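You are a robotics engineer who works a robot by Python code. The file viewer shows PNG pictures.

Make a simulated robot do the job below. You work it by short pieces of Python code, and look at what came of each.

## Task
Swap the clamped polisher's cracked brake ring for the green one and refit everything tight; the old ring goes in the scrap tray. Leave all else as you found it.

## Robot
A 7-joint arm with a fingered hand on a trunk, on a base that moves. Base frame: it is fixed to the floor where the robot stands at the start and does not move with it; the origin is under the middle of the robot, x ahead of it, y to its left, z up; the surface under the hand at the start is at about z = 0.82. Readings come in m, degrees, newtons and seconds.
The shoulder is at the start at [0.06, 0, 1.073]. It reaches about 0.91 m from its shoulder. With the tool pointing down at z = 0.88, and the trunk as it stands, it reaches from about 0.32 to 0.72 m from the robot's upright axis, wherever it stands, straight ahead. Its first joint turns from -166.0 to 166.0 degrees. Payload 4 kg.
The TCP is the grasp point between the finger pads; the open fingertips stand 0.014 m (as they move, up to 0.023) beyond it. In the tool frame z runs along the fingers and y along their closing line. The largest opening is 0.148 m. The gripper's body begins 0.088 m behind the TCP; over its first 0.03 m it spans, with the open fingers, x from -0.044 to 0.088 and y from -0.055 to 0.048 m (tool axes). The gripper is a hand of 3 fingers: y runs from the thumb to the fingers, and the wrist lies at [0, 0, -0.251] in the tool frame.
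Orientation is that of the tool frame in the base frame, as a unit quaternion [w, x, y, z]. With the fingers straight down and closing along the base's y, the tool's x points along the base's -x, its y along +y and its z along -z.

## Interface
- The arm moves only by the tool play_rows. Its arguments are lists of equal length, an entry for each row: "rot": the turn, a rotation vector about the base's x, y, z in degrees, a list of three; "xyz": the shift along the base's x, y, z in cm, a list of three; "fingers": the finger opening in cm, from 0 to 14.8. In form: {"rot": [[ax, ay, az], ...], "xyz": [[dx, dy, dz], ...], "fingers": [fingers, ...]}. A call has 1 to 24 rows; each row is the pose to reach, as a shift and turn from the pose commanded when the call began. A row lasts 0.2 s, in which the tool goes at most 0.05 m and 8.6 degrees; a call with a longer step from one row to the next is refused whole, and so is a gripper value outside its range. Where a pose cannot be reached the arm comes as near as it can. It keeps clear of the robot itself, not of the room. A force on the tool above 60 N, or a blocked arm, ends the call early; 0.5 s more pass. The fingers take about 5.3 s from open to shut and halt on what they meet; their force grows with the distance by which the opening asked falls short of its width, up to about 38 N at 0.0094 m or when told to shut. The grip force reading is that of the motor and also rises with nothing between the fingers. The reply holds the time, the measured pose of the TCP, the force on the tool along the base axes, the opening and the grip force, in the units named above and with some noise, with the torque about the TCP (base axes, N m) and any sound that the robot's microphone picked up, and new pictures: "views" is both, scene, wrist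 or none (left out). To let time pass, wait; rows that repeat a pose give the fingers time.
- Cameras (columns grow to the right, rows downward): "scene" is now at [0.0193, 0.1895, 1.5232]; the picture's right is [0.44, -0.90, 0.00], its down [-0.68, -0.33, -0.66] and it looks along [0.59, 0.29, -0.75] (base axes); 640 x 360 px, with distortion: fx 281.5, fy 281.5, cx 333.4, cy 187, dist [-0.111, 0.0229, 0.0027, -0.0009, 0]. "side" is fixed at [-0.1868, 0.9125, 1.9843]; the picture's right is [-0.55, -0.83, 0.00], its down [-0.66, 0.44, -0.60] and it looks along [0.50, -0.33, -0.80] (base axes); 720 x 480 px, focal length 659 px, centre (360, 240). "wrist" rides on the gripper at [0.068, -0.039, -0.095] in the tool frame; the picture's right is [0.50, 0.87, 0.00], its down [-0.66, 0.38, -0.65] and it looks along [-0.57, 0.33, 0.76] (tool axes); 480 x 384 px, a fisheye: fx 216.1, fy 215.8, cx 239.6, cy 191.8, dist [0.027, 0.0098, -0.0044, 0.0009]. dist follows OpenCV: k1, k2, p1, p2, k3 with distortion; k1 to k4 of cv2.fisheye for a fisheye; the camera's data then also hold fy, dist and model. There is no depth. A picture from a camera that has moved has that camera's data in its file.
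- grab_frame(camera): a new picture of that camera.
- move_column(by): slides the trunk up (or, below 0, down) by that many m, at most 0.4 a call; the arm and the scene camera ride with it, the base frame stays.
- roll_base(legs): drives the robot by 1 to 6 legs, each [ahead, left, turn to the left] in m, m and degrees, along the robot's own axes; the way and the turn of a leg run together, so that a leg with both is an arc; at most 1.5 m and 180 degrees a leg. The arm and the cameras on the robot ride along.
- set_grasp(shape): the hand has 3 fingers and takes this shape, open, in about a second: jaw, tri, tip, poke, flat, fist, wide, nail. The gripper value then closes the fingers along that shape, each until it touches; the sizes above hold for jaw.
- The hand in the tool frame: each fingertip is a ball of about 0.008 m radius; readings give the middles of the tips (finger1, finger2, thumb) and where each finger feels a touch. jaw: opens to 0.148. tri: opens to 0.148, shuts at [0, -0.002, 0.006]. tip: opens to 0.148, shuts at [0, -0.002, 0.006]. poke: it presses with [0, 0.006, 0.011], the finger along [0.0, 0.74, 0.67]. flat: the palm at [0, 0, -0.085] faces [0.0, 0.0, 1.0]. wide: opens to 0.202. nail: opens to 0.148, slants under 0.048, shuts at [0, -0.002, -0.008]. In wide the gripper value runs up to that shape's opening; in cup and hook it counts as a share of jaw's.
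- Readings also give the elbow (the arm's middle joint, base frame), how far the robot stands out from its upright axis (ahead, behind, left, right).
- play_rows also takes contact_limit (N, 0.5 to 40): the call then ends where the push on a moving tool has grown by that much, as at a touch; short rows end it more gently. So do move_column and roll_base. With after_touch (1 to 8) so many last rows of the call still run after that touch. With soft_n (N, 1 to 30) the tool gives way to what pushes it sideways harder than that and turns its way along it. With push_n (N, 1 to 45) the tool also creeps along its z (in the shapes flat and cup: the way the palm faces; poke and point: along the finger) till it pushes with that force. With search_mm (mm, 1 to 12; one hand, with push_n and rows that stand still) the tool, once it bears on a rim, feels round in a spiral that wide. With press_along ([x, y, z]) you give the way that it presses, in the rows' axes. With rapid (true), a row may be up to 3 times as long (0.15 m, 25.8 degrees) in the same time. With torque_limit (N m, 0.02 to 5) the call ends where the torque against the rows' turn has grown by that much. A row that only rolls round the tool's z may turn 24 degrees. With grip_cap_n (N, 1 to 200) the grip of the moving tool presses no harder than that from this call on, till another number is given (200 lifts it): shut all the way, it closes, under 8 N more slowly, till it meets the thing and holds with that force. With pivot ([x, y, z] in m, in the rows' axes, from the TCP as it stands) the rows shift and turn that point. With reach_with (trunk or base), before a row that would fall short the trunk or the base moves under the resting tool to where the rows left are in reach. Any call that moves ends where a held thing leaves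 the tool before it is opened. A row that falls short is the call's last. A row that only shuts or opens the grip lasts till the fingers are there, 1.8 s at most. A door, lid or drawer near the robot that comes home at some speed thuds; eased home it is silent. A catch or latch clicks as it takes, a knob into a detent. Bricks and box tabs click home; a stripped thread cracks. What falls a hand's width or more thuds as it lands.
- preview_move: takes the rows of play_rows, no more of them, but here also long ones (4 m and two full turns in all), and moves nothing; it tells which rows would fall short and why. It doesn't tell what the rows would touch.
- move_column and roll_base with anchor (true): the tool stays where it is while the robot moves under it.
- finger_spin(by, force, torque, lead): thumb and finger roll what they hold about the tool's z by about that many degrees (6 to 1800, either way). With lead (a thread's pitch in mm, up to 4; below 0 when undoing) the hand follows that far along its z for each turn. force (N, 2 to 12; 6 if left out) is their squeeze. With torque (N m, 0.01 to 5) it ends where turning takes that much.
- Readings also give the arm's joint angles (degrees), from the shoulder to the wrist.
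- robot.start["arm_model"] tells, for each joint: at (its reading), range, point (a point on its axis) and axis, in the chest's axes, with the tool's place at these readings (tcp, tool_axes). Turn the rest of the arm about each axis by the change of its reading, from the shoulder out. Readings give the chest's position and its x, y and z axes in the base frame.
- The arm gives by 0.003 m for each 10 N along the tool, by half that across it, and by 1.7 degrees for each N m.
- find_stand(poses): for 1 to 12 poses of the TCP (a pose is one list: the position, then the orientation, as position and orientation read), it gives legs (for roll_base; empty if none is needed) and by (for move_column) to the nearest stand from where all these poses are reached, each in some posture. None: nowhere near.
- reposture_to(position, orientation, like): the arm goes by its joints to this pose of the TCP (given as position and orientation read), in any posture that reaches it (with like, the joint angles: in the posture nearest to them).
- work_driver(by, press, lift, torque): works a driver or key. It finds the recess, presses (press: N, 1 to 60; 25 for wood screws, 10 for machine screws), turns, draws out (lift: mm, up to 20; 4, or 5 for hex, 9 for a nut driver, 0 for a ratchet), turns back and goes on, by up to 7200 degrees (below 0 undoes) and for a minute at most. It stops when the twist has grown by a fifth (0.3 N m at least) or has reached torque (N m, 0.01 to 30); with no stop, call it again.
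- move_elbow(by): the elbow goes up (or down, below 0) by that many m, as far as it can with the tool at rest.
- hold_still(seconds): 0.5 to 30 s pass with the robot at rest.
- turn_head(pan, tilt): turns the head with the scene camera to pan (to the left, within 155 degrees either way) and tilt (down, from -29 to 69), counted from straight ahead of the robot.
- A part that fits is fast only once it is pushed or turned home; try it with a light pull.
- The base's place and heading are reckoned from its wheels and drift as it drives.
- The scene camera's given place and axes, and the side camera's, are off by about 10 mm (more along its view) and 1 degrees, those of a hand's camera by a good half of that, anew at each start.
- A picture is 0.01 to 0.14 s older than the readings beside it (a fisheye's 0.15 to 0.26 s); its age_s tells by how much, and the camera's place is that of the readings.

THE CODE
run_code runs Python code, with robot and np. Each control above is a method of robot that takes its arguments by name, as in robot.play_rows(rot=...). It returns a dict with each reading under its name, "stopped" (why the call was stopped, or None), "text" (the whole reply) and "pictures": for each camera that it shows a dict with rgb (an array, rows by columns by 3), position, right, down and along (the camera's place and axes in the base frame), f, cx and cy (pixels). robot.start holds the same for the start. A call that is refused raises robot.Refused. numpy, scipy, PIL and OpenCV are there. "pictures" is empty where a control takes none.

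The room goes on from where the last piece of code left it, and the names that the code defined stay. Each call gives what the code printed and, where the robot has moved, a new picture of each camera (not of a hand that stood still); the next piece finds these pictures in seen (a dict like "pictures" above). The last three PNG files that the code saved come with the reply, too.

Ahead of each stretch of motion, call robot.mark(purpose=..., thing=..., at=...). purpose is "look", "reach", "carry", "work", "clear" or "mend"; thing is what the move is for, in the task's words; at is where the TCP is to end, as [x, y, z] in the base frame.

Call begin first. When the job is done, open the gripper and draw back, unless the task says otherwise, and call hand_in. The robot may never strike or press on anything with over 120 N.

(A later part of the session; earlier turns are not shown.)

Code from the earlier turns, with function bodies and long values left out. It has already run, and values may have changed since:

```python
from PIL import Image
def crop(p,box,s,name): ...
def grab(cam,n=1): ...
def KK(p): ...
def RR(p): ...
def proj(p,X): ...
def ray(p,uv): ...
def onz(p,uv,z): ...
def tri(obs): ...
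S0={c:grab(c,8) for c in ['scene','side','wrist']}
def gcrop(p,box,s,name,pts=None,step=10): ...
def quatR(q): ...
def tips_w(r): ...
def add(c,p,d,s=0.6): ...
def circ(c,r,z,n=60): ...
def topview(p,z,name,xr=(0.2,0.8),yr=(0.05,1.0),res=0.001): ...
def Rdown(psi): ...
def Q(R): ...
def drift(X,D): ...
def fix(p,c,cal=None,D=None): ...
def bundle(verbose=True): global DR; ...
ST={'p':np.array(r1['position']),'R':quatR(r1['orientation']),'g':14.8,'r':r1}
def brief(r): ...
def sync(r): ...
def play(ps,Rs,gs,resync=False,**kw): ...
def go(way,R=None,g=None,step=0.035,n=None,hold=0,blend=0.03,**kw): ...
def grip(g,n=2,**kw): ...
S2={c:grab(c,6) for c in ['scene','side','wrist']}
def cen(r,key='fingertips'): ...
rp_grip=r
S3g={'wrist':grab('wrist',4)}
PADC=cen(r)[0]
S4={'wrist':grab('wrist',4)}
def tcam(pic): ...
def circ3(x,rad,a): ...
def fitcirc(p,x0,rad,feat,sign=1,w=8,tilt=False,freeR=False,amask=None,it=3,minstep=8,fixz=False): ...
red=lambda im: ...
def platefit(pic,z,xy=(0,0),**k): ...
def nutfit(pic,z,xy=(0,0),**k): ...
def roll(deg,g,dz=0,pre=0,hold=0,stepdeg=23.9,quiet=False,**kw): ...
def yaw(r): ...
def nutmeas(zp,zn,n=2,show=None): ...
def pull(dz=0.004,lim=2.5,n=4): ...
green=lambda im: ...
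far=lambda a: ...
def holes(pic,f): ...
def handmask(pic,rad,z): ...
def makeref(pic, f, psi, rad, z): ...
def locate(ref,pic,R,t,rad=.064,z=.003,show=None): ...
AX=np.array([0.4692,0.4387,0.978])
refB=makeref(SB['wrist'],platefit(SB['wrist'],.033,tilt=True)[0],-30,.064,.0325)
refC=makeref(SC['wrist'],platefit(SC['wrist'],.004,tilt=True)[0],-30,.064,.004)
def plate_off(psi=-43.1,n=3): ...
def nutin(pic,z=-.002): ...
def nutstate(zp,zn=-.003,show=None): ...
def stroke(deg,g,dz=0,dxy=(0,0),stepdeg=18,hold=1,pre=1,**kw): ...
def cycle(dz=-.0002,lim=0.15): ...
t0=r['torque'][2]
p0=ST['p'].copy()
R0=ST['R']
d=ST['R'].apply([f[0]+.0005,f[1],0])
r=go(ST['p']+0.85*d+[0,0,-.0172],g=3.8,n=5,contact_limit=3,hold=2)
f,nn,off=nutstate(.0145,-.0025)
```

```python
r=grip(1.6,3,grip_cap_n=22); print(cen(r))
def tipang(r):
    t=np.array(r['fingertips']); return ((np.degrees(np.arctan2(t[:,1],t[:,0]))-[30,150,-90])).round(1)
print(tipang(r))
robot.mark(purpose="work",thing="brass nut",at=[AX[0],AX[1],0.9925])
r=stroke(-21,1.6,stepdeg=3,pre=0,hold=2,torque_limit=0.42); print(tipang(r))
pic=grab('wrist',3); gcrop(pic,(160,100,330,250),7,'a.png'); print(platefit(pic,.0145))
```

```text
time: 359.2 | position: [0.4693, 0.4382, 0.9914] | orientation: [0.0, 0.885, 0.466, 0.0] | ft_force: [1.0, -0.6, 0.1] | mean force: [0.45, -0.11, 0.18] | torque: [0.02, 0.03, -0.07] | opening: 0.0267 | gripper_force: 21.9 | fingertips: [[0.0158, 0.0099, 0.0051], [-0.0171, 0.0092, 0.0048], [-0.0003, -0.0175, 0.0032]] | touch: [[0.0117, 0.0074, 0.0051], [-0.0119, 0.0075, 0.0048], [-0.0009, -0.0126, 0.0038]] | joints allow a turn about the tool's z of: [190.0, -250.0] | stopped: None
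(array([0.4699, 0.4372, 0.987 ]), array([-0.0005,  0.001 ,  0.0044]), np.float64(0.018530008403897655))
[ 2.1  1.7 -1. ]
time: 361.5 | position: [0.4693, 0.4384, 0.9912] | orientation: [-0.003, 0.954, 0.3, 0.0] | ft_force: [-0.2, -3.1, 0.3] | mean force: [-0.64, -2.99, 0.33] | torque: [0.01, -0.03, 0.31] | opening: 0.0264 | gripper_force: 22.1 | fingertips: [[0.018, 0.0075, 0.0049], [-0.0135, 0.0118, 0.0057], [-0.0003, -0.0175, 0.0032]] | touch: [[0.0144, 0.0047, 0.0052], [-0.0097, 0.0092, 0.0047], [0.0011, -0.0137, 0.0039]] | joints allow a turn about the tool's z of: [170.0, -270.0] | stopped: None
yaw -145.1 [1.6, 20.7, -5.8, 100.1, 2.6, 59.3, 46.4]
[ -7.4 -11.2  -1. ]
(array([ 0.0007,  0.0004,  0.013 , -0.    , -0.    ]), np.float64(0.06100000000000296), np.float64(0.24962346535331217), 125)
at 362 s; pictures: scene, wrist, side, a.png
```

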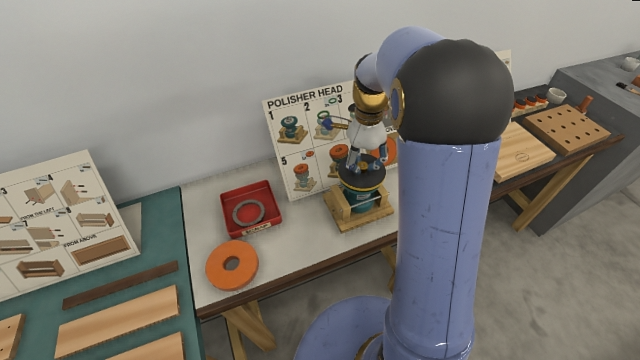

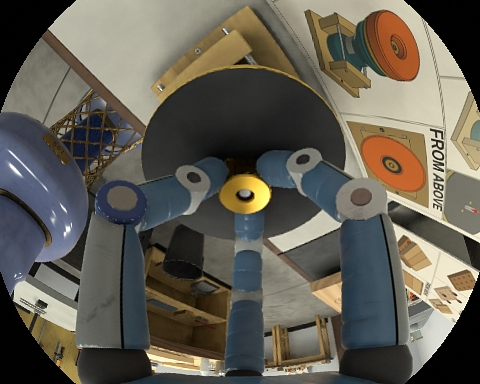

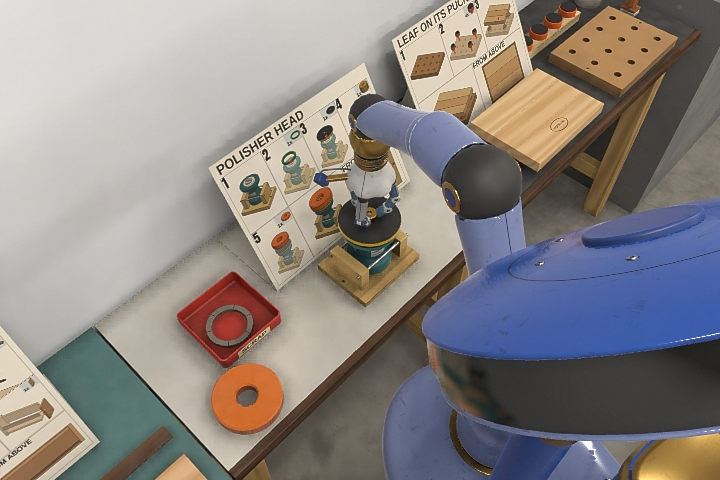

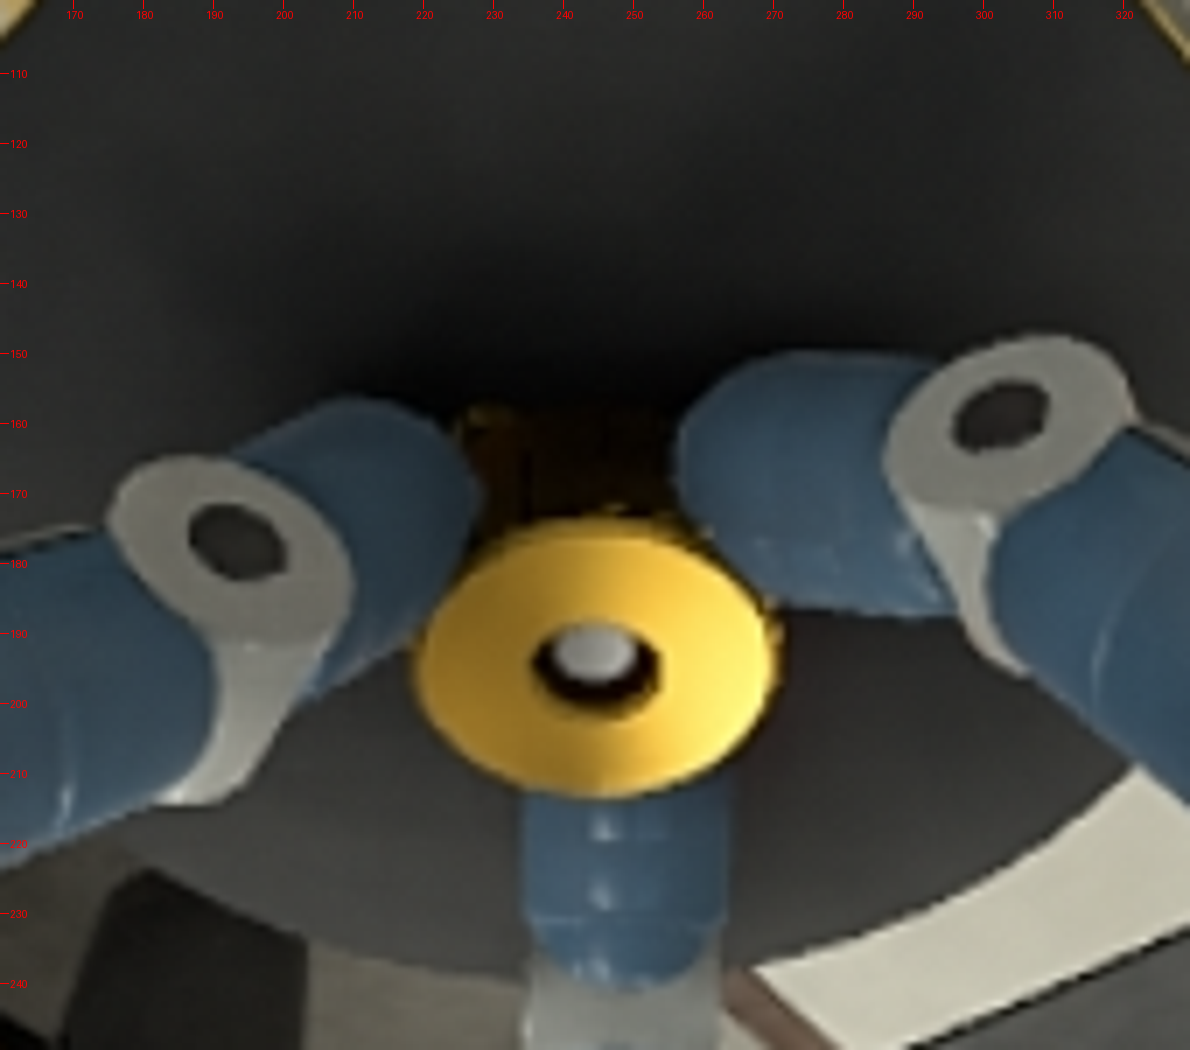

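```python
r=stroke(-10,1.6,stepdeg=2,pre=0,hold=2,torque_limit=0.2); print(tipang(r))
pic=grab('wrist',3); gcrop(pic,(160,100,330,250),7,'a.png'); print(platefit(pic,.014))
```

```text
time: 363.2 | position: [0.4691, 0.4393, 0.9905] | orientation: [0.0, 0.969, 0.247, 0.001] | ft_force: [0.3, -2.1, 0.1] | torque: [0.01, -0.02, 0.58] | opening: 0.026 | gripper_force: 21.5 | fingertips: [[0.0161, 0.0085, 0.0046], [-0.0157, 0.0097, 0.0044], [-0.0003, -0.0175, 0.0032]] | touch: [[0.0119, 0.0084, 0.0052], [-0.0111, 0.0073, 0.0049], [0.0006, -0.0142, 0.0044]] | joints allow a turn about the tool's z of: [170.0, -280.0] | stopped in row 5: the torque grew by the amount asked; the commanded pose is now the measured one | stopped: stopped in row 5: the torque grew by the amount asked; the commanded pose is now the measured one
yaw -151.4 [0.5, 20.8, -7.0, 100.0, 2.9, 59.3, 52.6]
[-2.2 -1.7 -1. ]
(array([ 0.0003,  0.0002,  0.0134, -0.    , -0.    ]), np.float64(0.061000000000001414), np.float64(0.23057220038549664), 119)
at 363 s; pictures: scene, wrist, side, a.png
```

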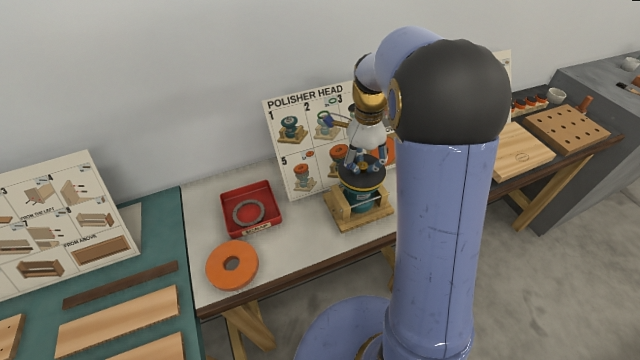

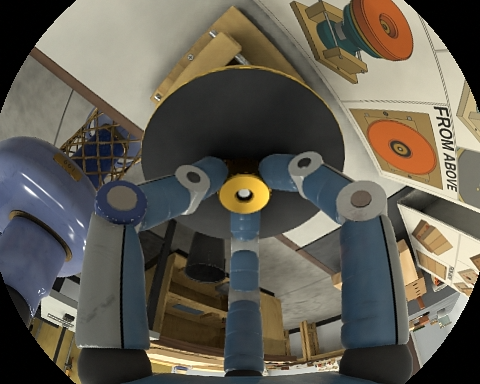

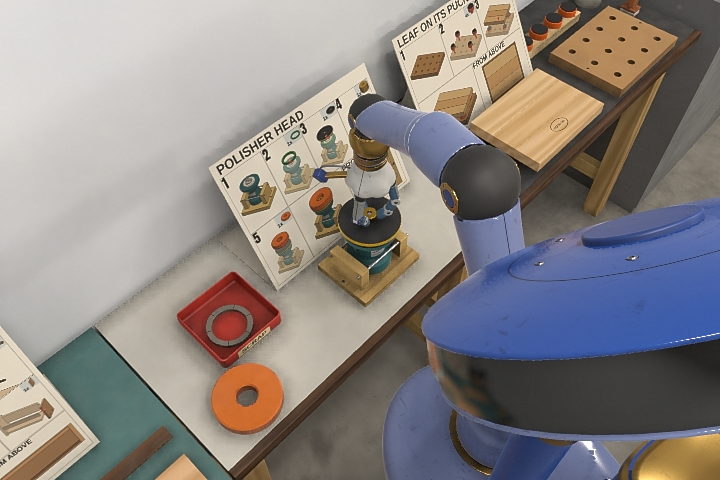

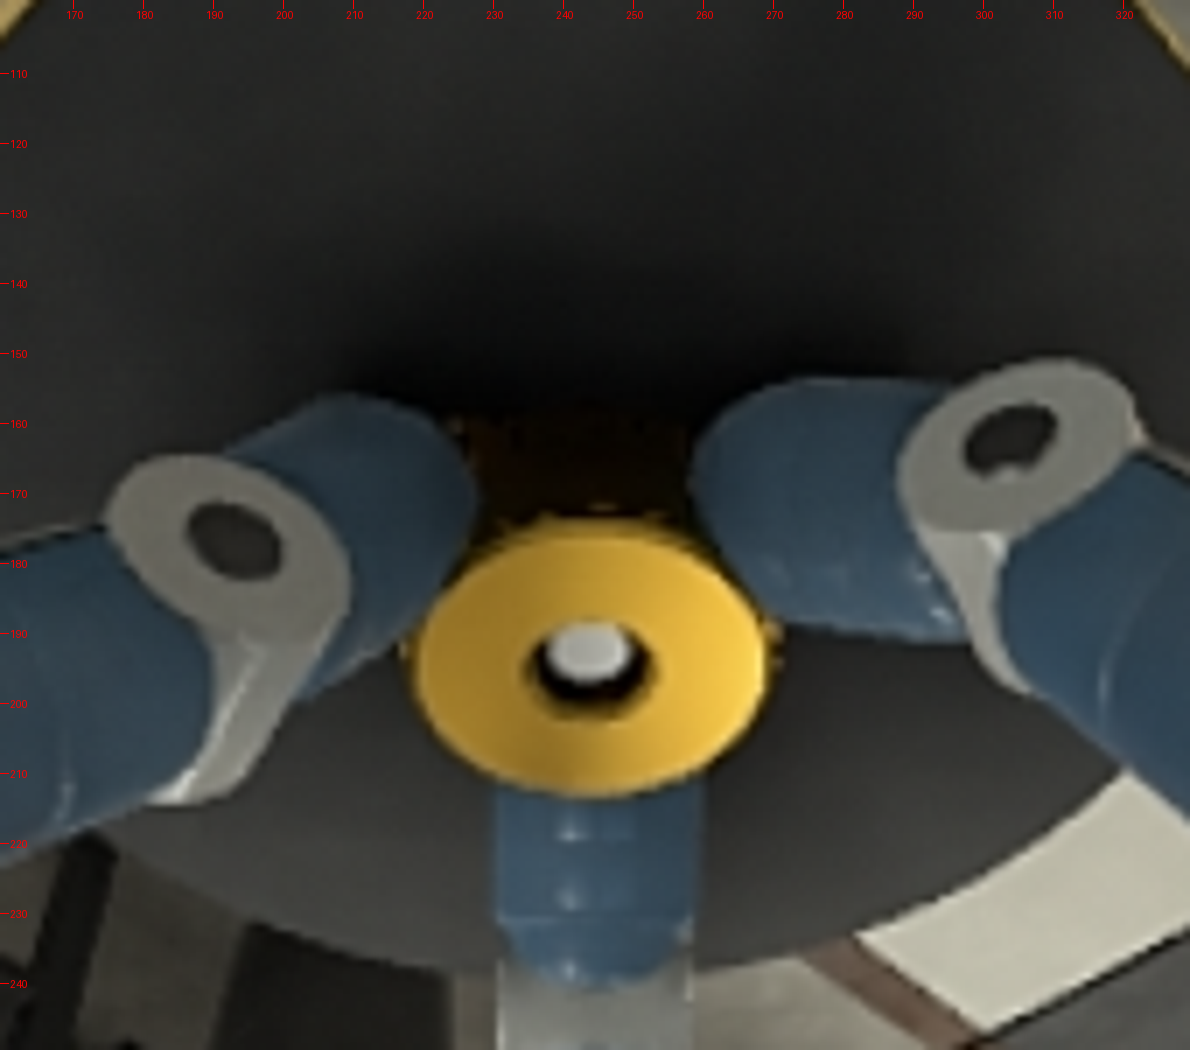

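```python
robot.mark(purpose="clear",thing="brass nut",at=[AX[0],AX[1],1.035])
sync(r); p0=ST['p'].copy(); R0=ST['R']
r=play([p0,p0+[0,0,.008],p0+[0,0,.022],p0+[0,0,.04]],[R0]*4,[4.6]*4,resync=True)
SX={'wrist':grab('wrist',4)}; rX=r
f,nn,off=nutstate(.053,.036,show='b.png')
robot.mark(purpose="reach",thing="polisher's foam pad",at=[PADC[0],PADC[1],0.842])
r=go([[0.463,0.46,1.05],[0.36,0.76,1.0],[PADC[0],PADC[1],0.93],[PADC[0],PADC[1],0.878]],Rdown(-105),g=14.8,blend=0.05,n=19,hold=3)
SY={'wrist':grab('wrist',4)}; rY=r
orange=lambda im:im[...,0]-im[...,2]
farm=lambda a:np.abs((a-150+180)%360-180)<115
def padfit(pic,z,**k): return fitcirc(tcam(pic),[0,0,z],0.065,orange,-1,w=10,minstep=5,amask=farm,**k)
fY=padfit(SY['wrist'],.034); print(fY)
print('ref S2',padfit(S2['wrist'],.039),'S3g',padfit(S3g['wrist'],.001),'S4',padfit(S4['wrist'],.001))
gcrop(SY['wrist'],(100,30,385,270),4,'a.png',pts=proj(tcam(SY['wrist']),circ3(fY[0],fY[1],np.linspace(0,6.28,60))))
```

```text
time: 365.5 | position: [0.4688, 0.4396, 1.034] | orientation: [0.0, 0.971, 0.241, 0.0] | ft_force: [-0.4, 0.3, 0.4] | torque: [0.02, 0.04, 0.03] | opening: 0.0461 | gripper_force: 0.1 | fingertips: [[0.0267, 0.0153, 0.0066], [-0.027, 0.0154, 0.0055], [0.0001, -0.0312, 0.0069]] | joints allow a turn about the tool's z of: [170.0, -240.0] | stopped: None
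plate [ 0.0009  0.0009  0.0487  0.0016 -0.0037] nut [0.0003 0.0018 0.0328] off [0.0001 0.0011 0.    ] h 0.0159
time: 369.9 | position: [0.3425, 0.7984, 0.8757] | orientation: [-0.002, 0.794, 0.608, 0.001] | ft_force: [-0.2, -0.6, -0.3] | mean force: [0.0, 0.39, -0.12] | torque: [-0.01, -0.01, -0.01] | opening: 0.1474 | gripper_force: 0.0 | fingertips: [[0.0711, 0.0409, 0.006], [-0.0717, 0.0412, 0.0062], [-0.0004, -0.0813, 0.0051]] | joints allow a turn about the tool's z of: [160.0, -280.0] | stopped: None
(array([-0.    ,  0.0002,  0.032 , -0.    , -0.    ]), np.float64(0.06500000000000114), np.float64(0.31803382462136426), 115)
ref S2 (array([-0.0023, -0.0002,  0.0377, -0.    , -0.    ]), np.float64(0.06500000000000174), np.float64(0.2866835668337855), 94) S3g (array([-0.    ,  0.0006, -0.001 , -0.    ,  0.    ]), np.float64(0.06500000000000078), np.float64(0.4177023278737041), 90) S4 (array([-0.0001,  0.0011, -0.0013,  0.    , -0.    ]), np.float64(0.06499999999999963), np.float64(0.024193611654074375), 109)
at 370 s; pictures: scene, wrist, side, b.png, a.png
```

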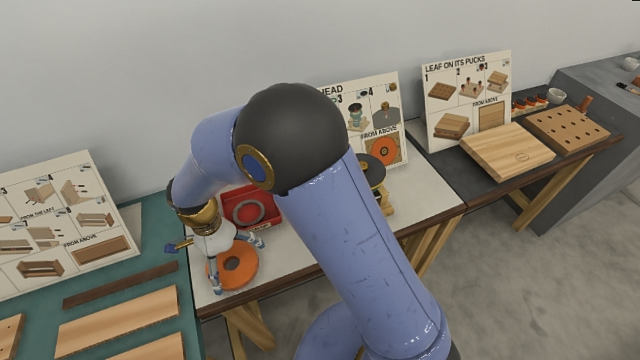

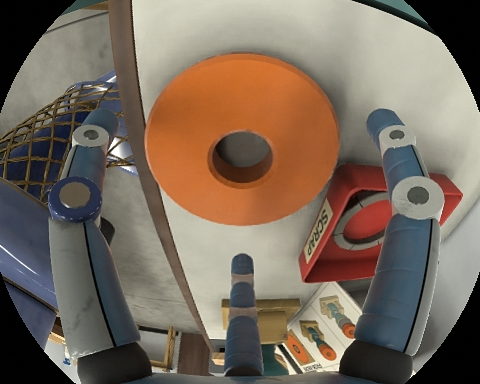

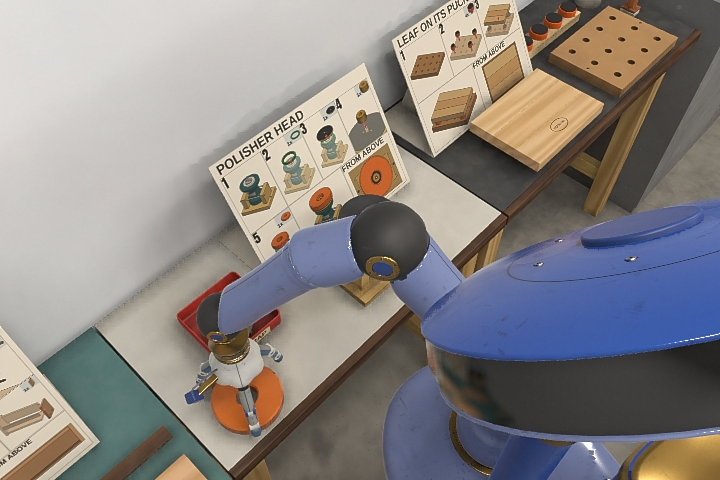

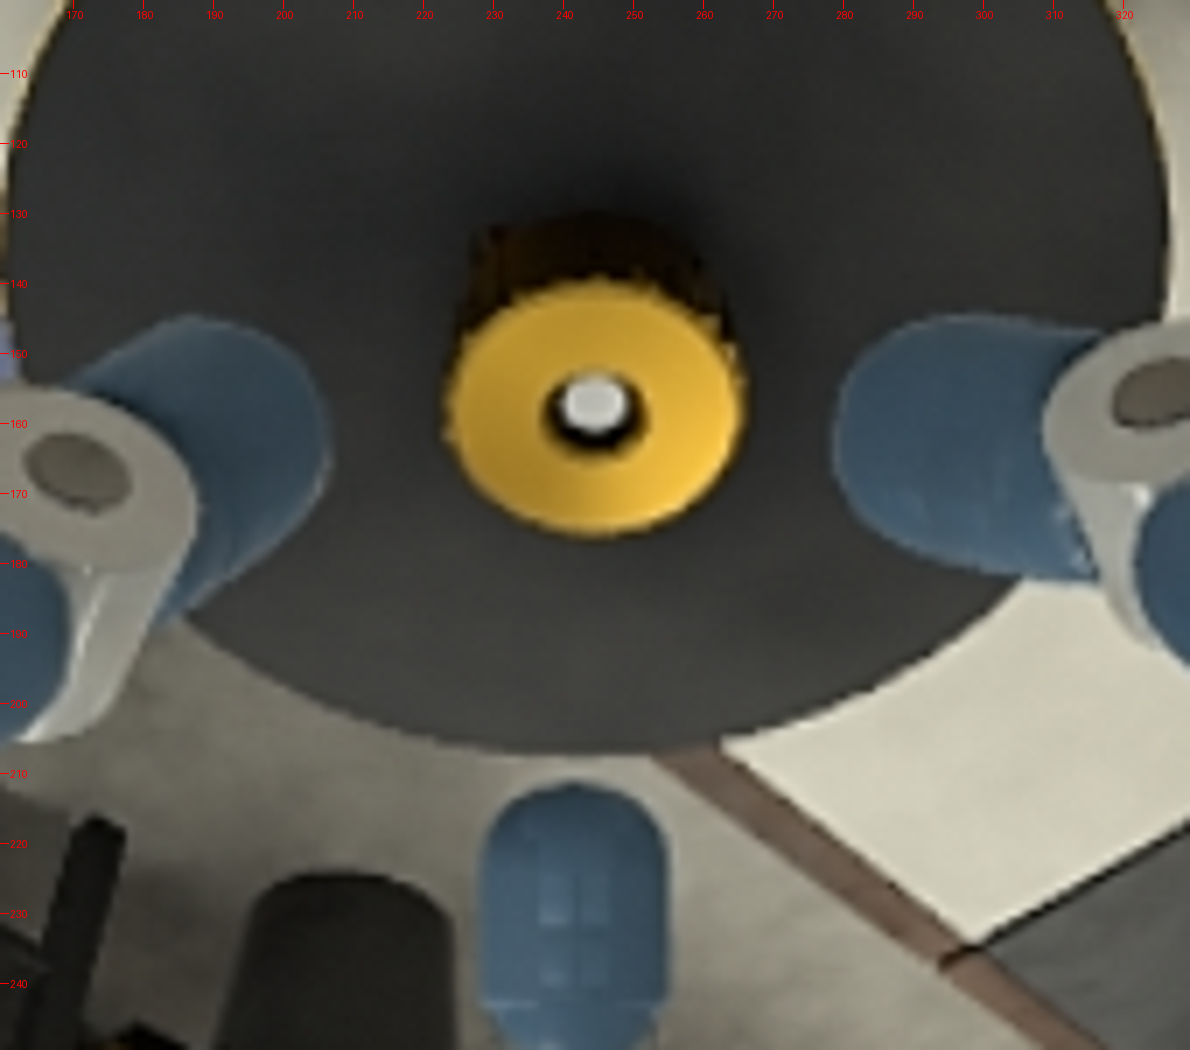

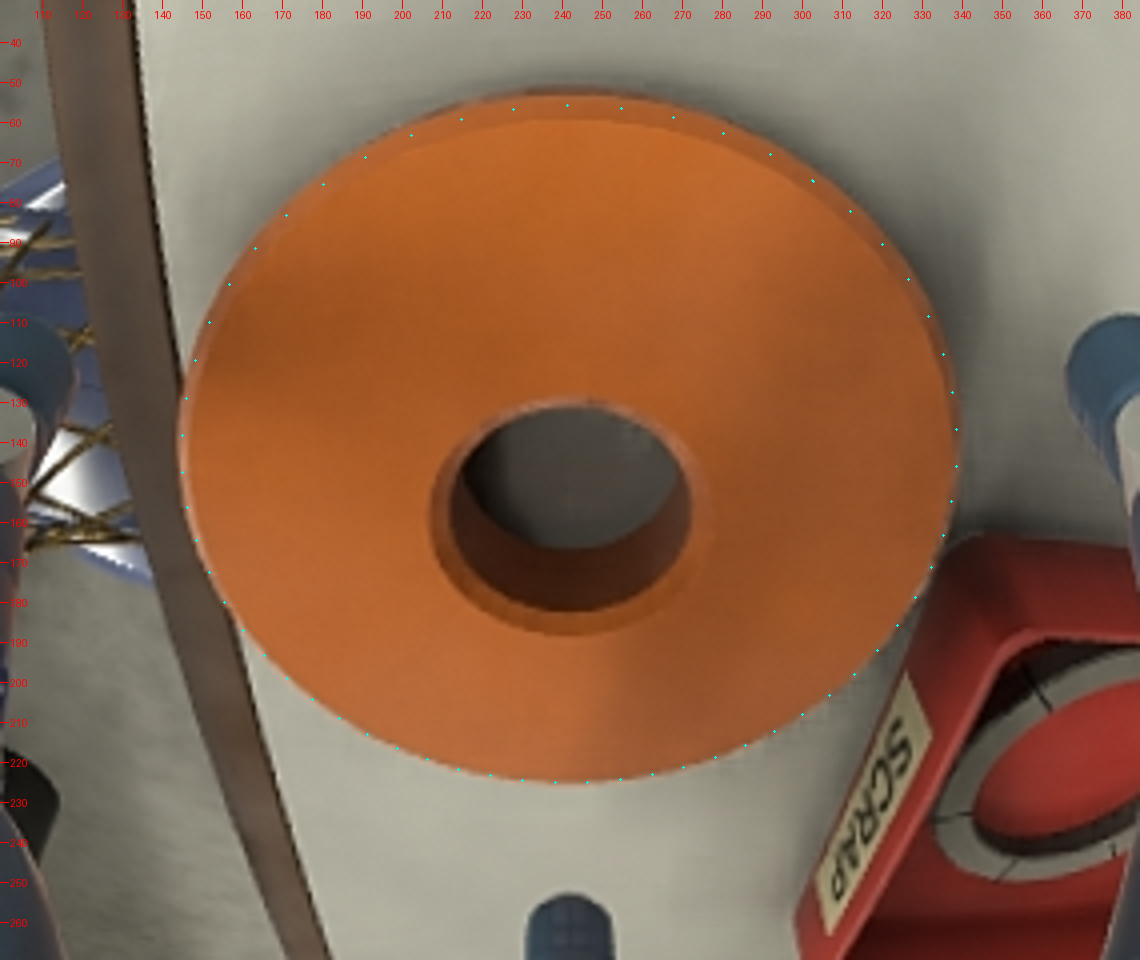

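```python
ST['p']=np.array(rY['position'])
r=go(ST['p']+[0,.0008,-.0345],n=7,contact_limit=4,hold=1)
r=grip(11.5,3,grip_cap_n=28); print(cen(r))
pz=padfit(grab('wrist',3),-.002); print(pz)
assert 'touch' in r and pz[0][2]<0.001
robot.mark(purpose="carry",thing="polisher's foam pad",at=[AX[0],AX[1],0.998])
p0=ST['p'].copy()
r=go([p0+[0,0,.09],[0.38,0.68,1.05],[AX[0]-.004,AX[1]+.012,1.065],[AX[0],AX[1],1.045],[AX[0],AX[1],1.021]],Rdown(-40),blend=0.05,n=21,hold=3)
SZ={'wrist':grab('wrist',6)}; rZ=r
def padoff(psi=-40):
    pic=grab('wrist',4); pf=padfit(pic,-.002)[0]; c=pf[:3]+[.0016,-.0012,0]; o=[]
    for ref in (refB,refC):
        R,t=locate(ref,pic,Rdown(psi),np.array(ST['r']['position']),rad=.068,z=-.002); o.append(t+R.apply(c)-AX)
    print('pad in hand',c,'pad-axis',o); return np.mean(o,0),pic
o,pic=padoff()
for ref in (refB,refC):
    R,t=locate(ref,S3g['wrist'],Rdown(-30),np.array(rp_grip['position']),rad=.068,z=-.002); print('as found',t+R.apply([.0016,-.0006,-.001])-AX)
print(cen(r))
```

```text
time: 371.9 | position: [0.3418, 0.8015, 0.8408] | orientation: [-0.002, 0.794, 0.608, 0.001] | ft_force: [-0.4, -0.2, -0.4] | torque: [-0.02, 0.0, -0.01] | opening: 0.1474 | gripper_force: 0.0 | fingertips: [[0.0711, 0.0409, 0.006], [-0.0717, 0.0412, 0.0062], [-0.0004, -0.0813, 0.0051]] | joints allow a turn about the tool's z of: [160.0, -280.0] | stopped: None
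time: 373.3 | position: [0.3417, 0.8017, 0.8413] | orientation: [-0.002, 0.794, 0.608, 0.0] | ft_force: [-0.5, 0.5, 1.1] | mean force: [0.26, 0.11, 0.52] | torque: [0.0, 0.1, -0.01] | opening: 0.123 | gripper_force: 28.1 | fingertips: [[0.059, 0.0329, 0.0064], [-0.0591, 0.0331, 0.0061], [0.0002, -0.0696, 0.0071]] | touch: [[0.0549, 0.0301, 0.0054], [-0.055, 0.0315, 0.0066], [0.0, -0.0658, 0.0023]] | joints allow a turn about the tool's z of: [160.0, -280.0] | stopped: None
(array([0.3404, 0.802 , 0.8348]), array([-0.0001, -0.0013,  0.0065]), np.float64(0.06829299981469936))
(array([-0.0028,  0.0008, -0.0028, -0.    ,  0.    ]), np.float64(0.06499999999999866), np.float64(0.33607478093449417), 112)
time: 378.2 | position: [0.4682, 0.4416, 1.0208] | orientation: [0.001, 0.342, 0.94, 0.001] | ft_force: [-0.5, -0.1, -1.1] | mean force: [0.2, -0.22, -0.73] | torque: [-0.01, 0.01, 0.04] | opening: 0.1227 | gripper_force: 28.3 | fingertips: [[0.059, 0.0329, 0.0064], [-0.0591, 0.0331, 0.0061], [0.0002, -0.0696, 0.0071]] | touch: [[0.0557, 0.03, 0.0061], [-0.0538, 0.0309, 0.006], [0.0001, -0.0639, 0.0024]] | joints allow a turn about the tool's z of: [240.0, -170.0] | stopped: None
n 82 res 0.04 t [0.4674 0.4414 1.021 ] yaw/tilt [-39.8076  -0.21    -0.0205]
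n 66 res 0.03 t [0.468  0.4421 1.0211] yaw/tilt [-39.8306  -0.0502   0.0088]
pad in hand [-0.0012 -0.0004 -0.0028] pad-axis [array([-0.0012,  0.0016,  0.0458]), array([-0.0005,  0.0023,  0.0459])]
n 138 res 0.05 t [0.4711 0.4384 0.9994] yaw/tilt [-29.9391  -0.2988  -0.2751]
as found [0.0002 0.     0.0224]
n 113 res 0.05 t [0.4715 0.4387 0.9998] yaw/tilt [-29.8576  -0.0811  -0.2373]
as found [0.0006 0.0003 0.0228]
(array([0.4675, 0.4405, 1.0143]), array([-0.0001, -0.0013,  0.0065]), np.float64(0.06829299981469936))
at 378 s; pictures: scene, wrist, side
```

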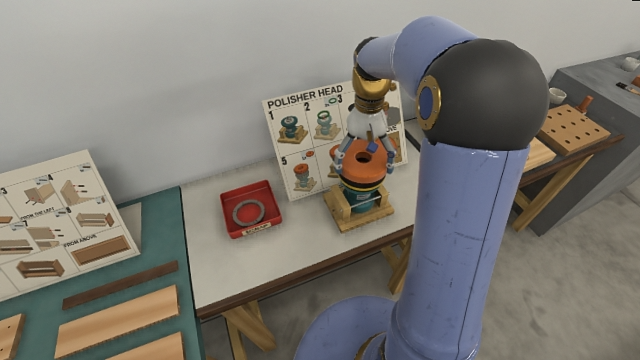

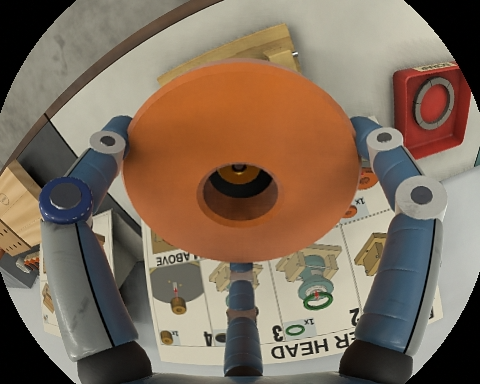

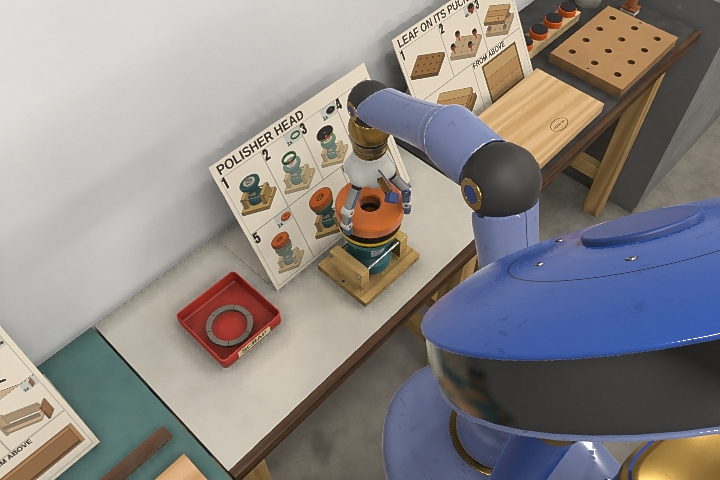

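```python
r=go(ST['p']+[.0008,-.001,-.017],n=4,hold=2,contact_limit=4)
o,pic=padoff()
assert np.linalg.norm(o[:2])<0.003 and not r['stopped']
robot.mark(purpose="work",thing="polisher's foam pad",at=[AX[0],AX[1],0.997])
gap=o[2]-0.0226
p0=ST['p']-0.6*np.r_[o[:2],0]
ps=[p0+[0,0,-z] for z in np.r_[np.linspace(0.001,gap+.007,8),[gap+.007]*3]]
r=play(ps,[ST['R']]*len(ps),[ST['g']]*len(ps),contact_limit=30)
o,pic=padoff()
gcrop(pic,(100,30,385,270),4,'a.png')
```

```text
time: 379.6 | position: [0.4703, 0.4395, 1.003] | orientation: [0.001, 0.342, 0.94, 0.001] | ft_force: [0.0, 0.5, -1.4] | mean force: [0.16, -0.11, -0.48] | torque: [-0.01, 0.0, -0.03] | opening: 0.1227 | gripper_force: 27.6 | fingertips: [[0.059, 0.0329, 0.0064], [-0.0591, 0.0331, 0.0061], [0.0002, -0.0696, 0.0071]] | touch: [[0.055, 0.0299, 0.0062], [-0.0548, 0.0313, 0.0063], [-0.0003, -0.0646, 0.0023]] | joints allow a turn about the tool's z of: [240.0, -160.0] | stopped: None
n 98 res 0.05 t [0.4698 0.4386 1.0026] yaw/tilt [-39.8303  -0.2319  -0.0621]
n 85 res 0.04 t [0.4703 0.4391 1.003 ] yaw/tilt [-39.8273   0.0174  -0.0511]
pad in hand [-0.001  -0.0008 -0.0029] pad-axis [array([ 0.0009, -0.0013,  0.0275]), array([ 0.0014, -0.0008,  0.0279])]
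time: 382.0 | position: [0.4704, 0.4393, 0.9968] | orientation: [-0.001, 0.341, 0.94, -0.001] | ft_force: [2.6, 1.6, 12.8] | mean force: [3.87, 1.99, 12.85] | torque: [-0.13, 0.24, 0.01] | opening: 0.1225 | gripper_force: 28.2 | fingertips: [[0.059, 0.0329, 0.0064], [-0.0591, 0.0331, 0.0061], [0.0002, -0.0696, 0.0071]] | touch: [[0.0547, 0.0302, 0.0059], [-0.055, 0.0311, 0.0064], [-0.0001, -0.0649, 0.0017]] | joints allow a turn about the tool's z of: [280.0, -160.0] | heard: snap | stopped: None
n 100 res 0.04 t [0.4693 0.4398 0.9966] yaw/tilt [-39.7425  -0.0534  -0.3417]
n 92 res 0.05 t [0.4697 0.4402 0.9966] yaw/tilt [-39.6952   0.0249  -0.2733]
pad in hand [-0.0009 -0.0008 -0.0035] pad-axis [array([ 0.0003, -0.    ,  0.0222]), array([0.0007, 0.0004, 0.0222])]
at 382 s; pictures: scene, wrist, side, a.png
```

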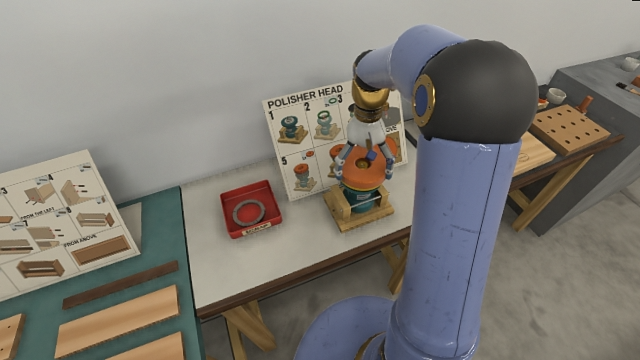

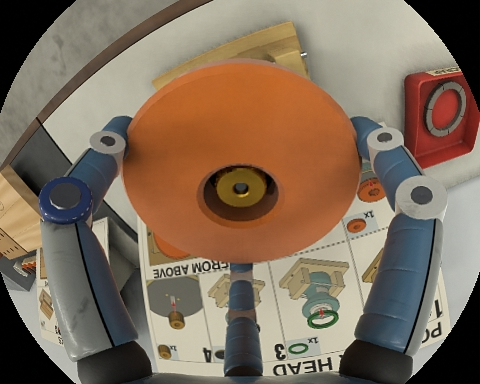

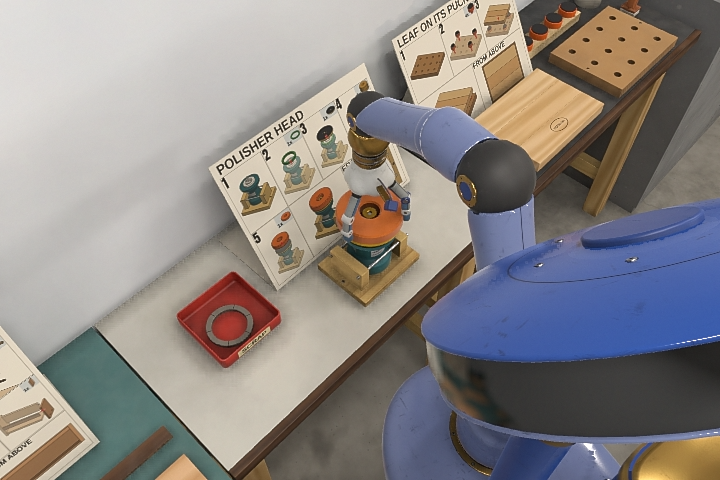

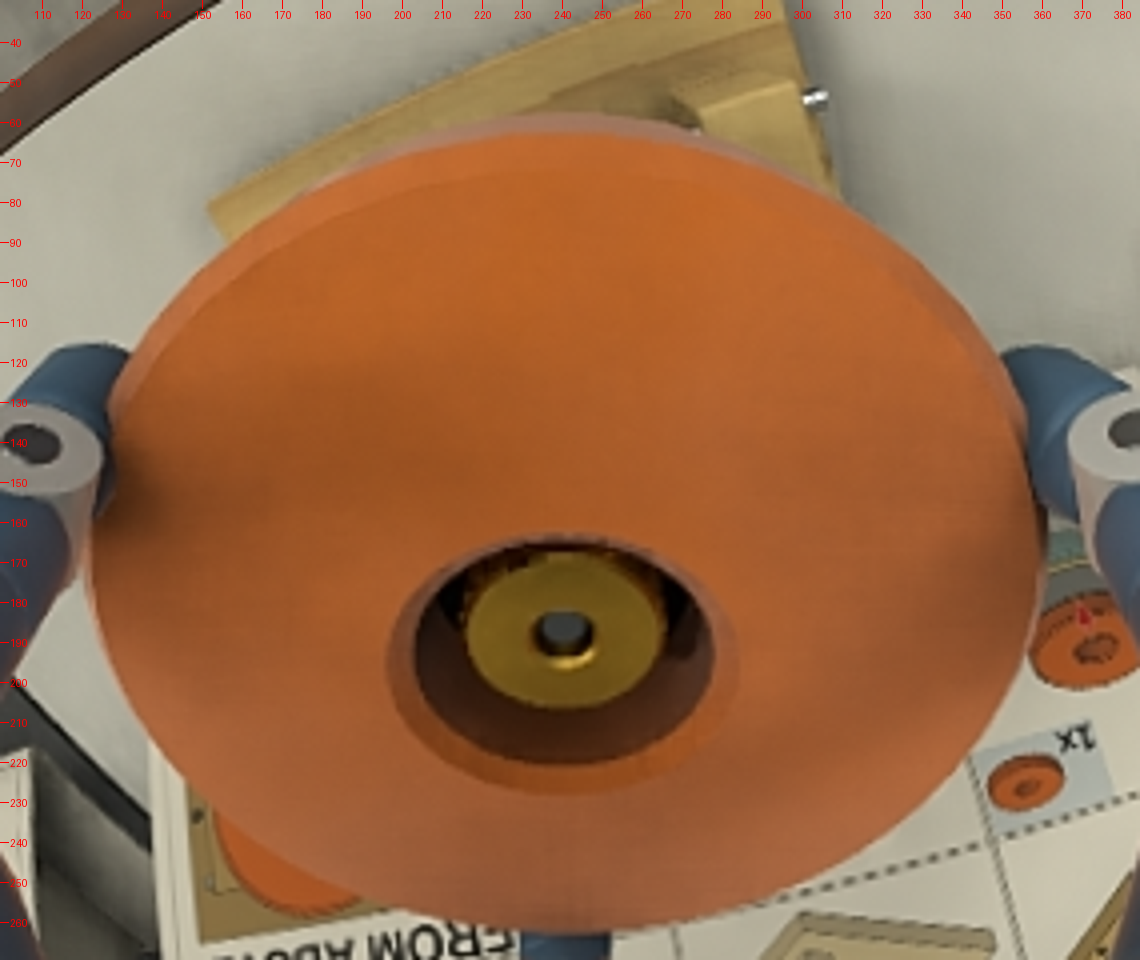

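```python
r=go(ST['p']+[0,0,.005],n=4,hold=3)
fz=r['mean force'][2]
for i in range(2):
    if fz<-2.0 or 'pop' in r['text']: break
    r=go(ST['p']+[0,0,min(.0015,(fz+3.0)/3200)],n=2,hold=3); fz=r['mean force'][2]
o,pic=padoff()
```

```text
time: 383.5 | position: [0.4706, 0.4394, 0.9972] | orientation: [-0.001, 0.341, 0.94, -0.003] | ft_force: [1.7, 2.0, 3.5] | mean force: [1.63, 2.2, 3.56] | torque: [-0.08, 0.25, -0.01] | opening: 0.1226 | gripper_force: 28.0 | fingertips: [[0.059, 0.0329, 0.0064], [-0.0591, 0.0331, 0.0061], [0.0002, -0.0696, 0.0071]] | touch: [[0.0553, 0.0299, 0.006], [-0.0551, 0.0306, 0.0059], [-0.0005, -0.0652, 0.0024]] | joints allow a turn about the tool's z of: [280.0, -160.0] | stopped: None
time: 384.6 | position: [0.4705, 0.4396, 0.9973] | orientation: [-0.002, 0.341, 0.94, -0.002] | ft_force: [3.3, -1.0, 0.8] | mean force: [2.94, -0.11, 0.78] | torque: [-0.12, 0.2, 0.05] | opening: 0.1226 | gripper_force: 27.9 | fingertips: [[0.059, 0.0329, 0.0064], [-0.0591, 0.0331, 0.0061], [0.0002, -0.0696, 0.0071]] | touch: [[0.0547, 0.0301, 0.0053], [-0.0552, 0.0309, 0.0059], [-0.0003, -0.0652, 0.0022]] | joints allow a turn about the tool's z of: [280.0, -160.0] | stopped: None
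time: 385.7 | position: [0.47, 0.4403, 0.9968] | orientation: [-0.002, 0.341, 0.94, -0.002] | ft_force: [3.6, 0.4, -1.0] | mean force: [2.76, -0.29, -1.51] | torque: [-0.11, 0.22, 0.04] | opening: 0.1226 | gripper_force: 27.9 | fingertips: [[0.059, 0.0329, 0.0064], [-0.0591, 0.0335, 0.006], [0.0002, -0.0696, 0.0071]] | touch: [[0.0552, 0.0299, 0.0061], [-0.0555, 0.0315, 0.0061], [0.0003, -0.0648, 0.002]] | joints allow a turn about the tool's z of: [240.0, -160.0] | stopped: None
n 97 res 0.05 t [0.4695 0.4402 0.9974] yaw/tilt [-39.7362   0.1041  -0.3068]
n 89 res 0.05 t [0.4699 0.4407 0.9975] yaw/tilt [-39.7114   0.2318  -0.2662]
pad in hand [-0.001  -0.0012 -0.003 ] pad-axis [array([0.0002, 0.    , 0.0223]), array([0.0007, 0.0005, 0.0225])]
at 386 s; pictures: scene, wrist, side
```

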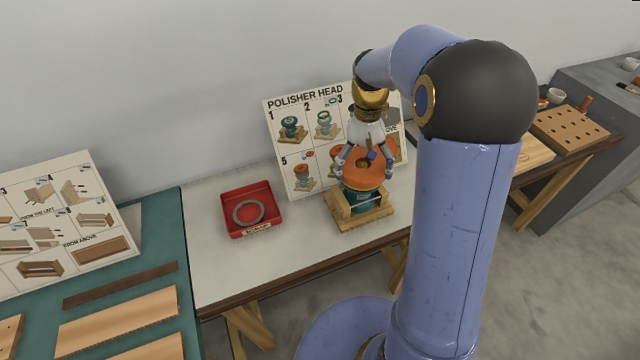

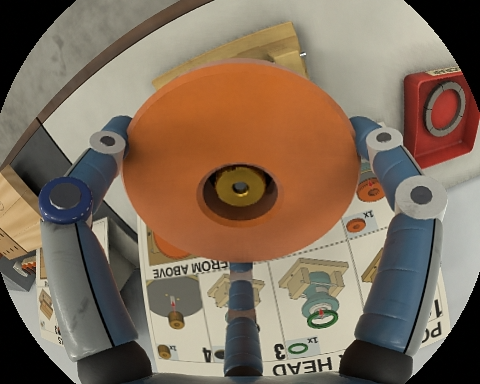

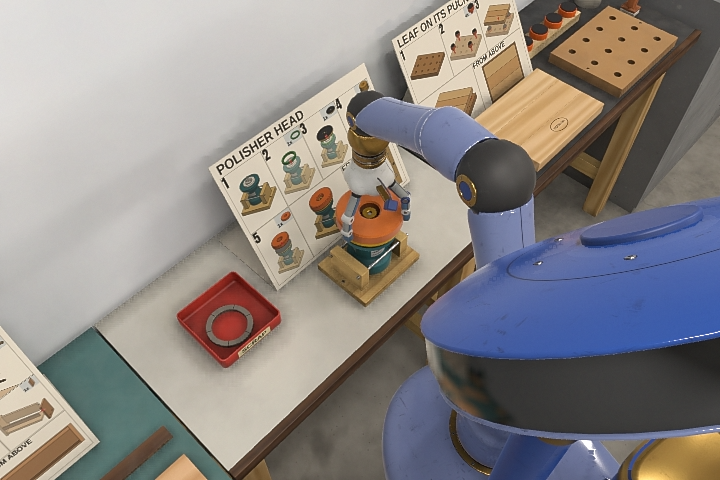

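```python
robot.mark(purpose="clear",thing="polisher's foam pad",at=[0.42,0.38,1.13])
r=grip(14.8,2)
p0=ST['p'].copy()
r=go([p0+[0,0,.075],[0.42,0.38,1.13]],blend=0.03,step=.025,hold=2)
SE_={c:grab(c,6) for c in ['scene','side','wrist']}
a=Image.fromarray(S0['side']['rgb']).crop((160,150,480,390)).resize((800,600),Image.LANCZOS); b=Image.fromarray(SE_['side']['rgb']).crop((160,150,480,390)).resize((800,600),Image.LANCZOS)
im=Image.new('RGB',(1600,600)); im.paste(a,(0,0)); im.paste(b,(800,0)); im.save('a.png')
gcrop(SE_['side'],(305,170,470,315),7,'b.png')
```

```text
time: 387.3 | position: [0.4689, 0.4394, 0.9986] | orientation: [0.001, 0.341, 0.94, 0.001] | ft_force: [0.1, -0.8, 0.3] | mean force: [0.8, -0.14, -0.46] | torque: [-0.02, -0.01, -0.03] | opening: 0.1474 | gripper_force: 0.1 | fingertips: [[0.0708, 0.0403, 0.0055], [-0.0708, 0.0409, 0.0053], [-0.0004, -0.0826, 0.0056]] | joints allow a turn about the tool's z of: [240.0, -160.0] | stopped: None
time: 389.6 | position: [0.421, 0.3832, 1.1325] | orientation: [0.001, 0.341, 0.94, 0.001] | ft_force: [0.9, 0.4, -0.3] | mean force: [-0.34, 0.27, 0.06] | torque: [0.04, 0.0, 0.02] | opening: 0.1474 | gripper_force: 0.2 | fingertips: [[0.0708, 0.0403, 0.0055], [-0.0708, 0.0409, 0.0053], [-0.0004, -0.0826, 0.0056]] | joints allow a turn about the tool's z of: [240.0, -110.0] | stopped: None
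at 390 s; pictures: scene, wrist, side, a.png, b.png
```

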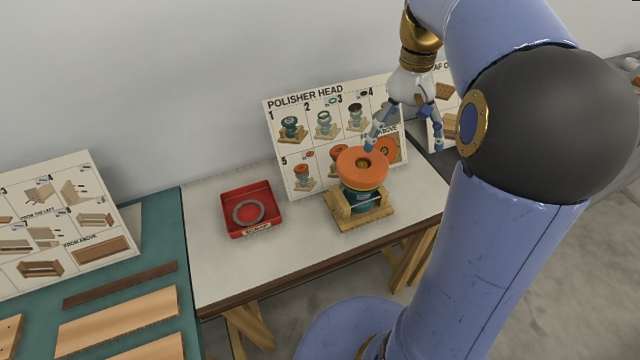

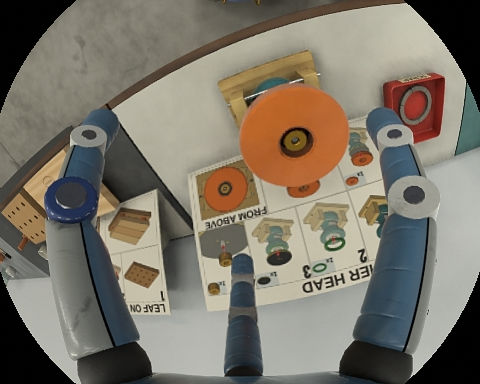

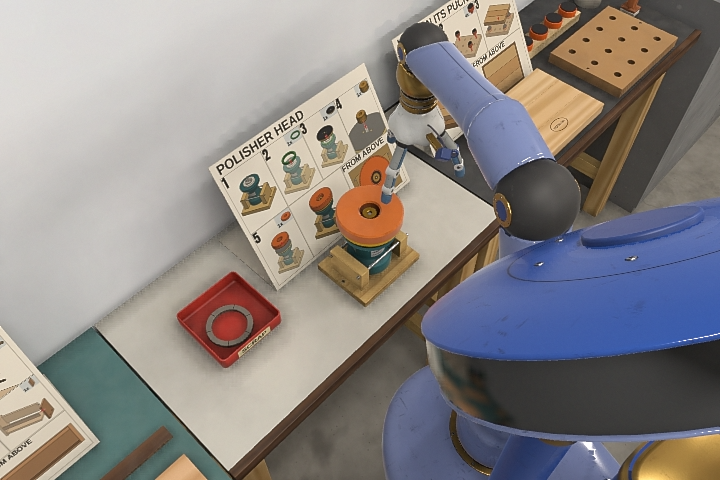

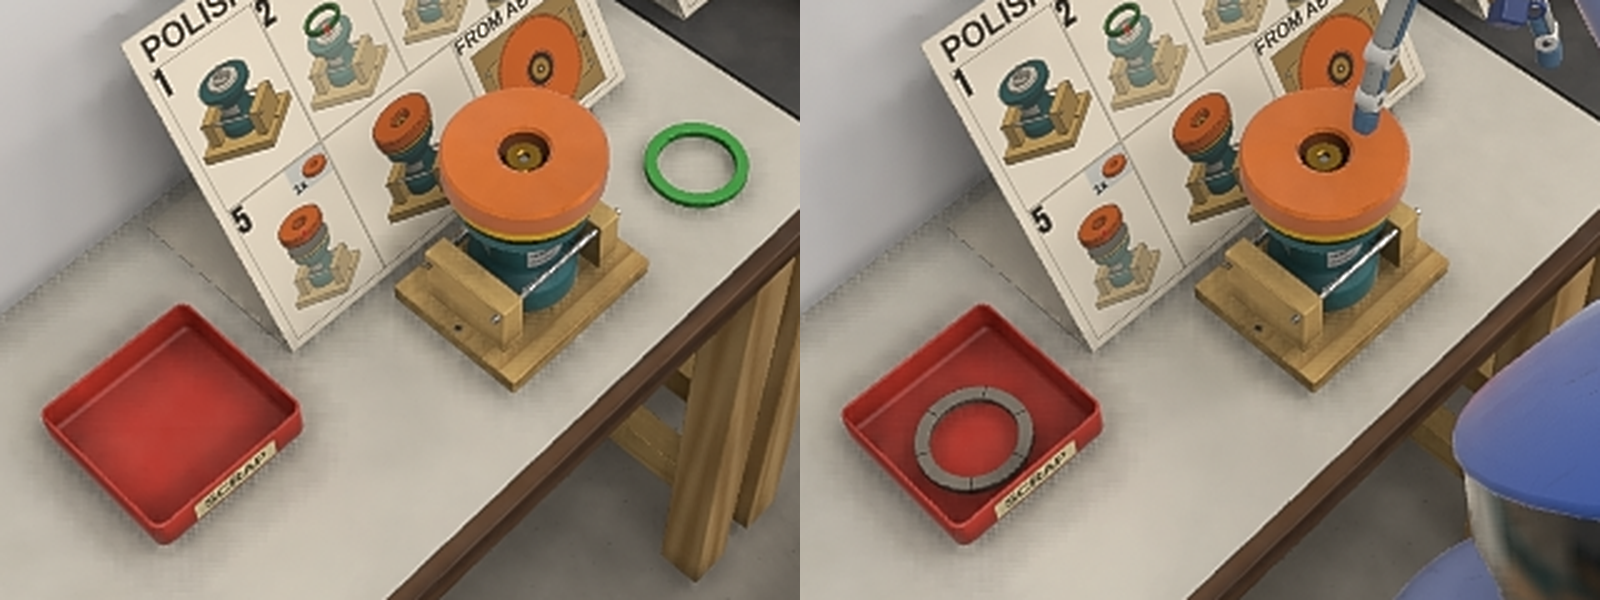

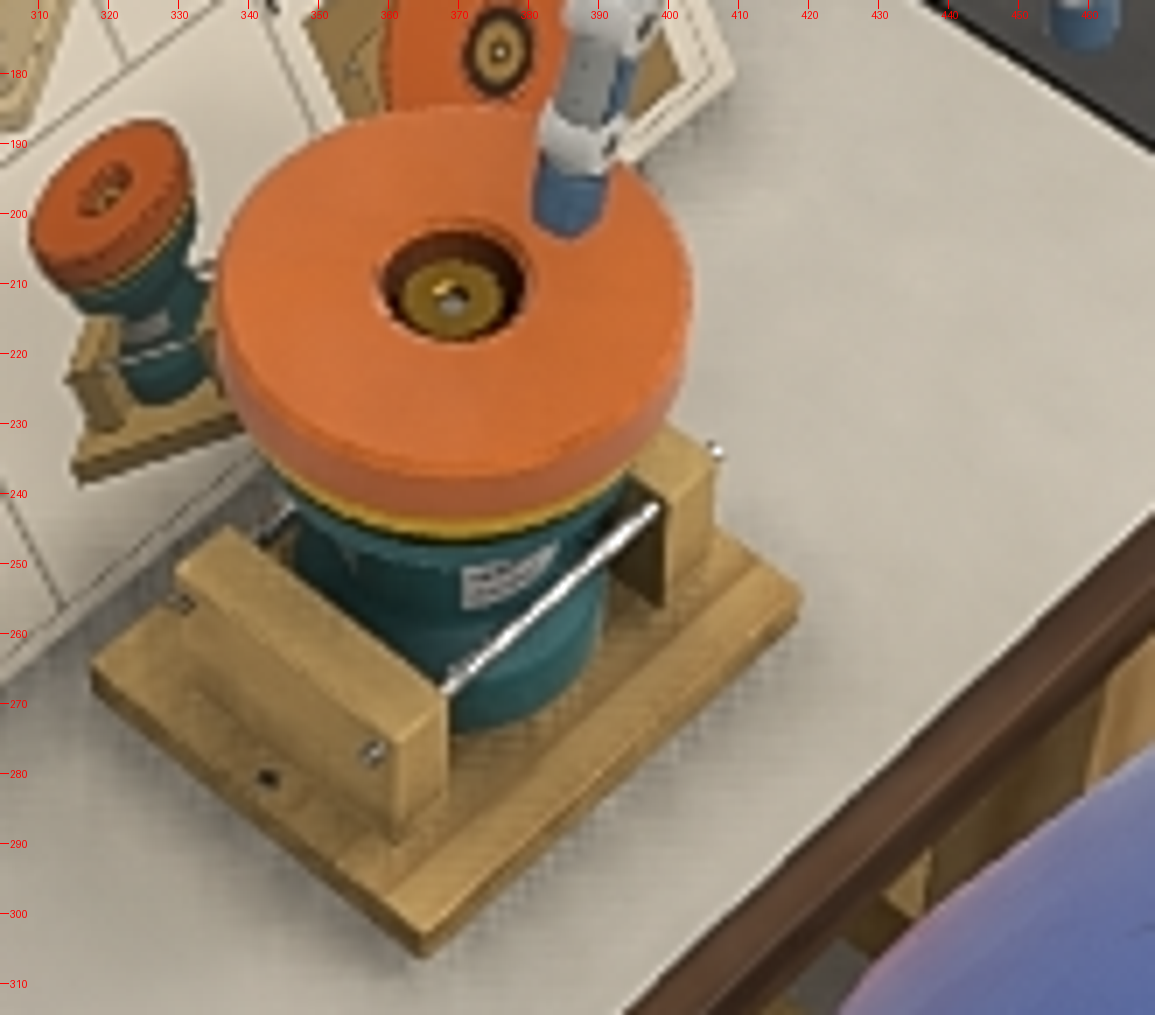

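Request:
hand_in()

```text
Handed in.
```

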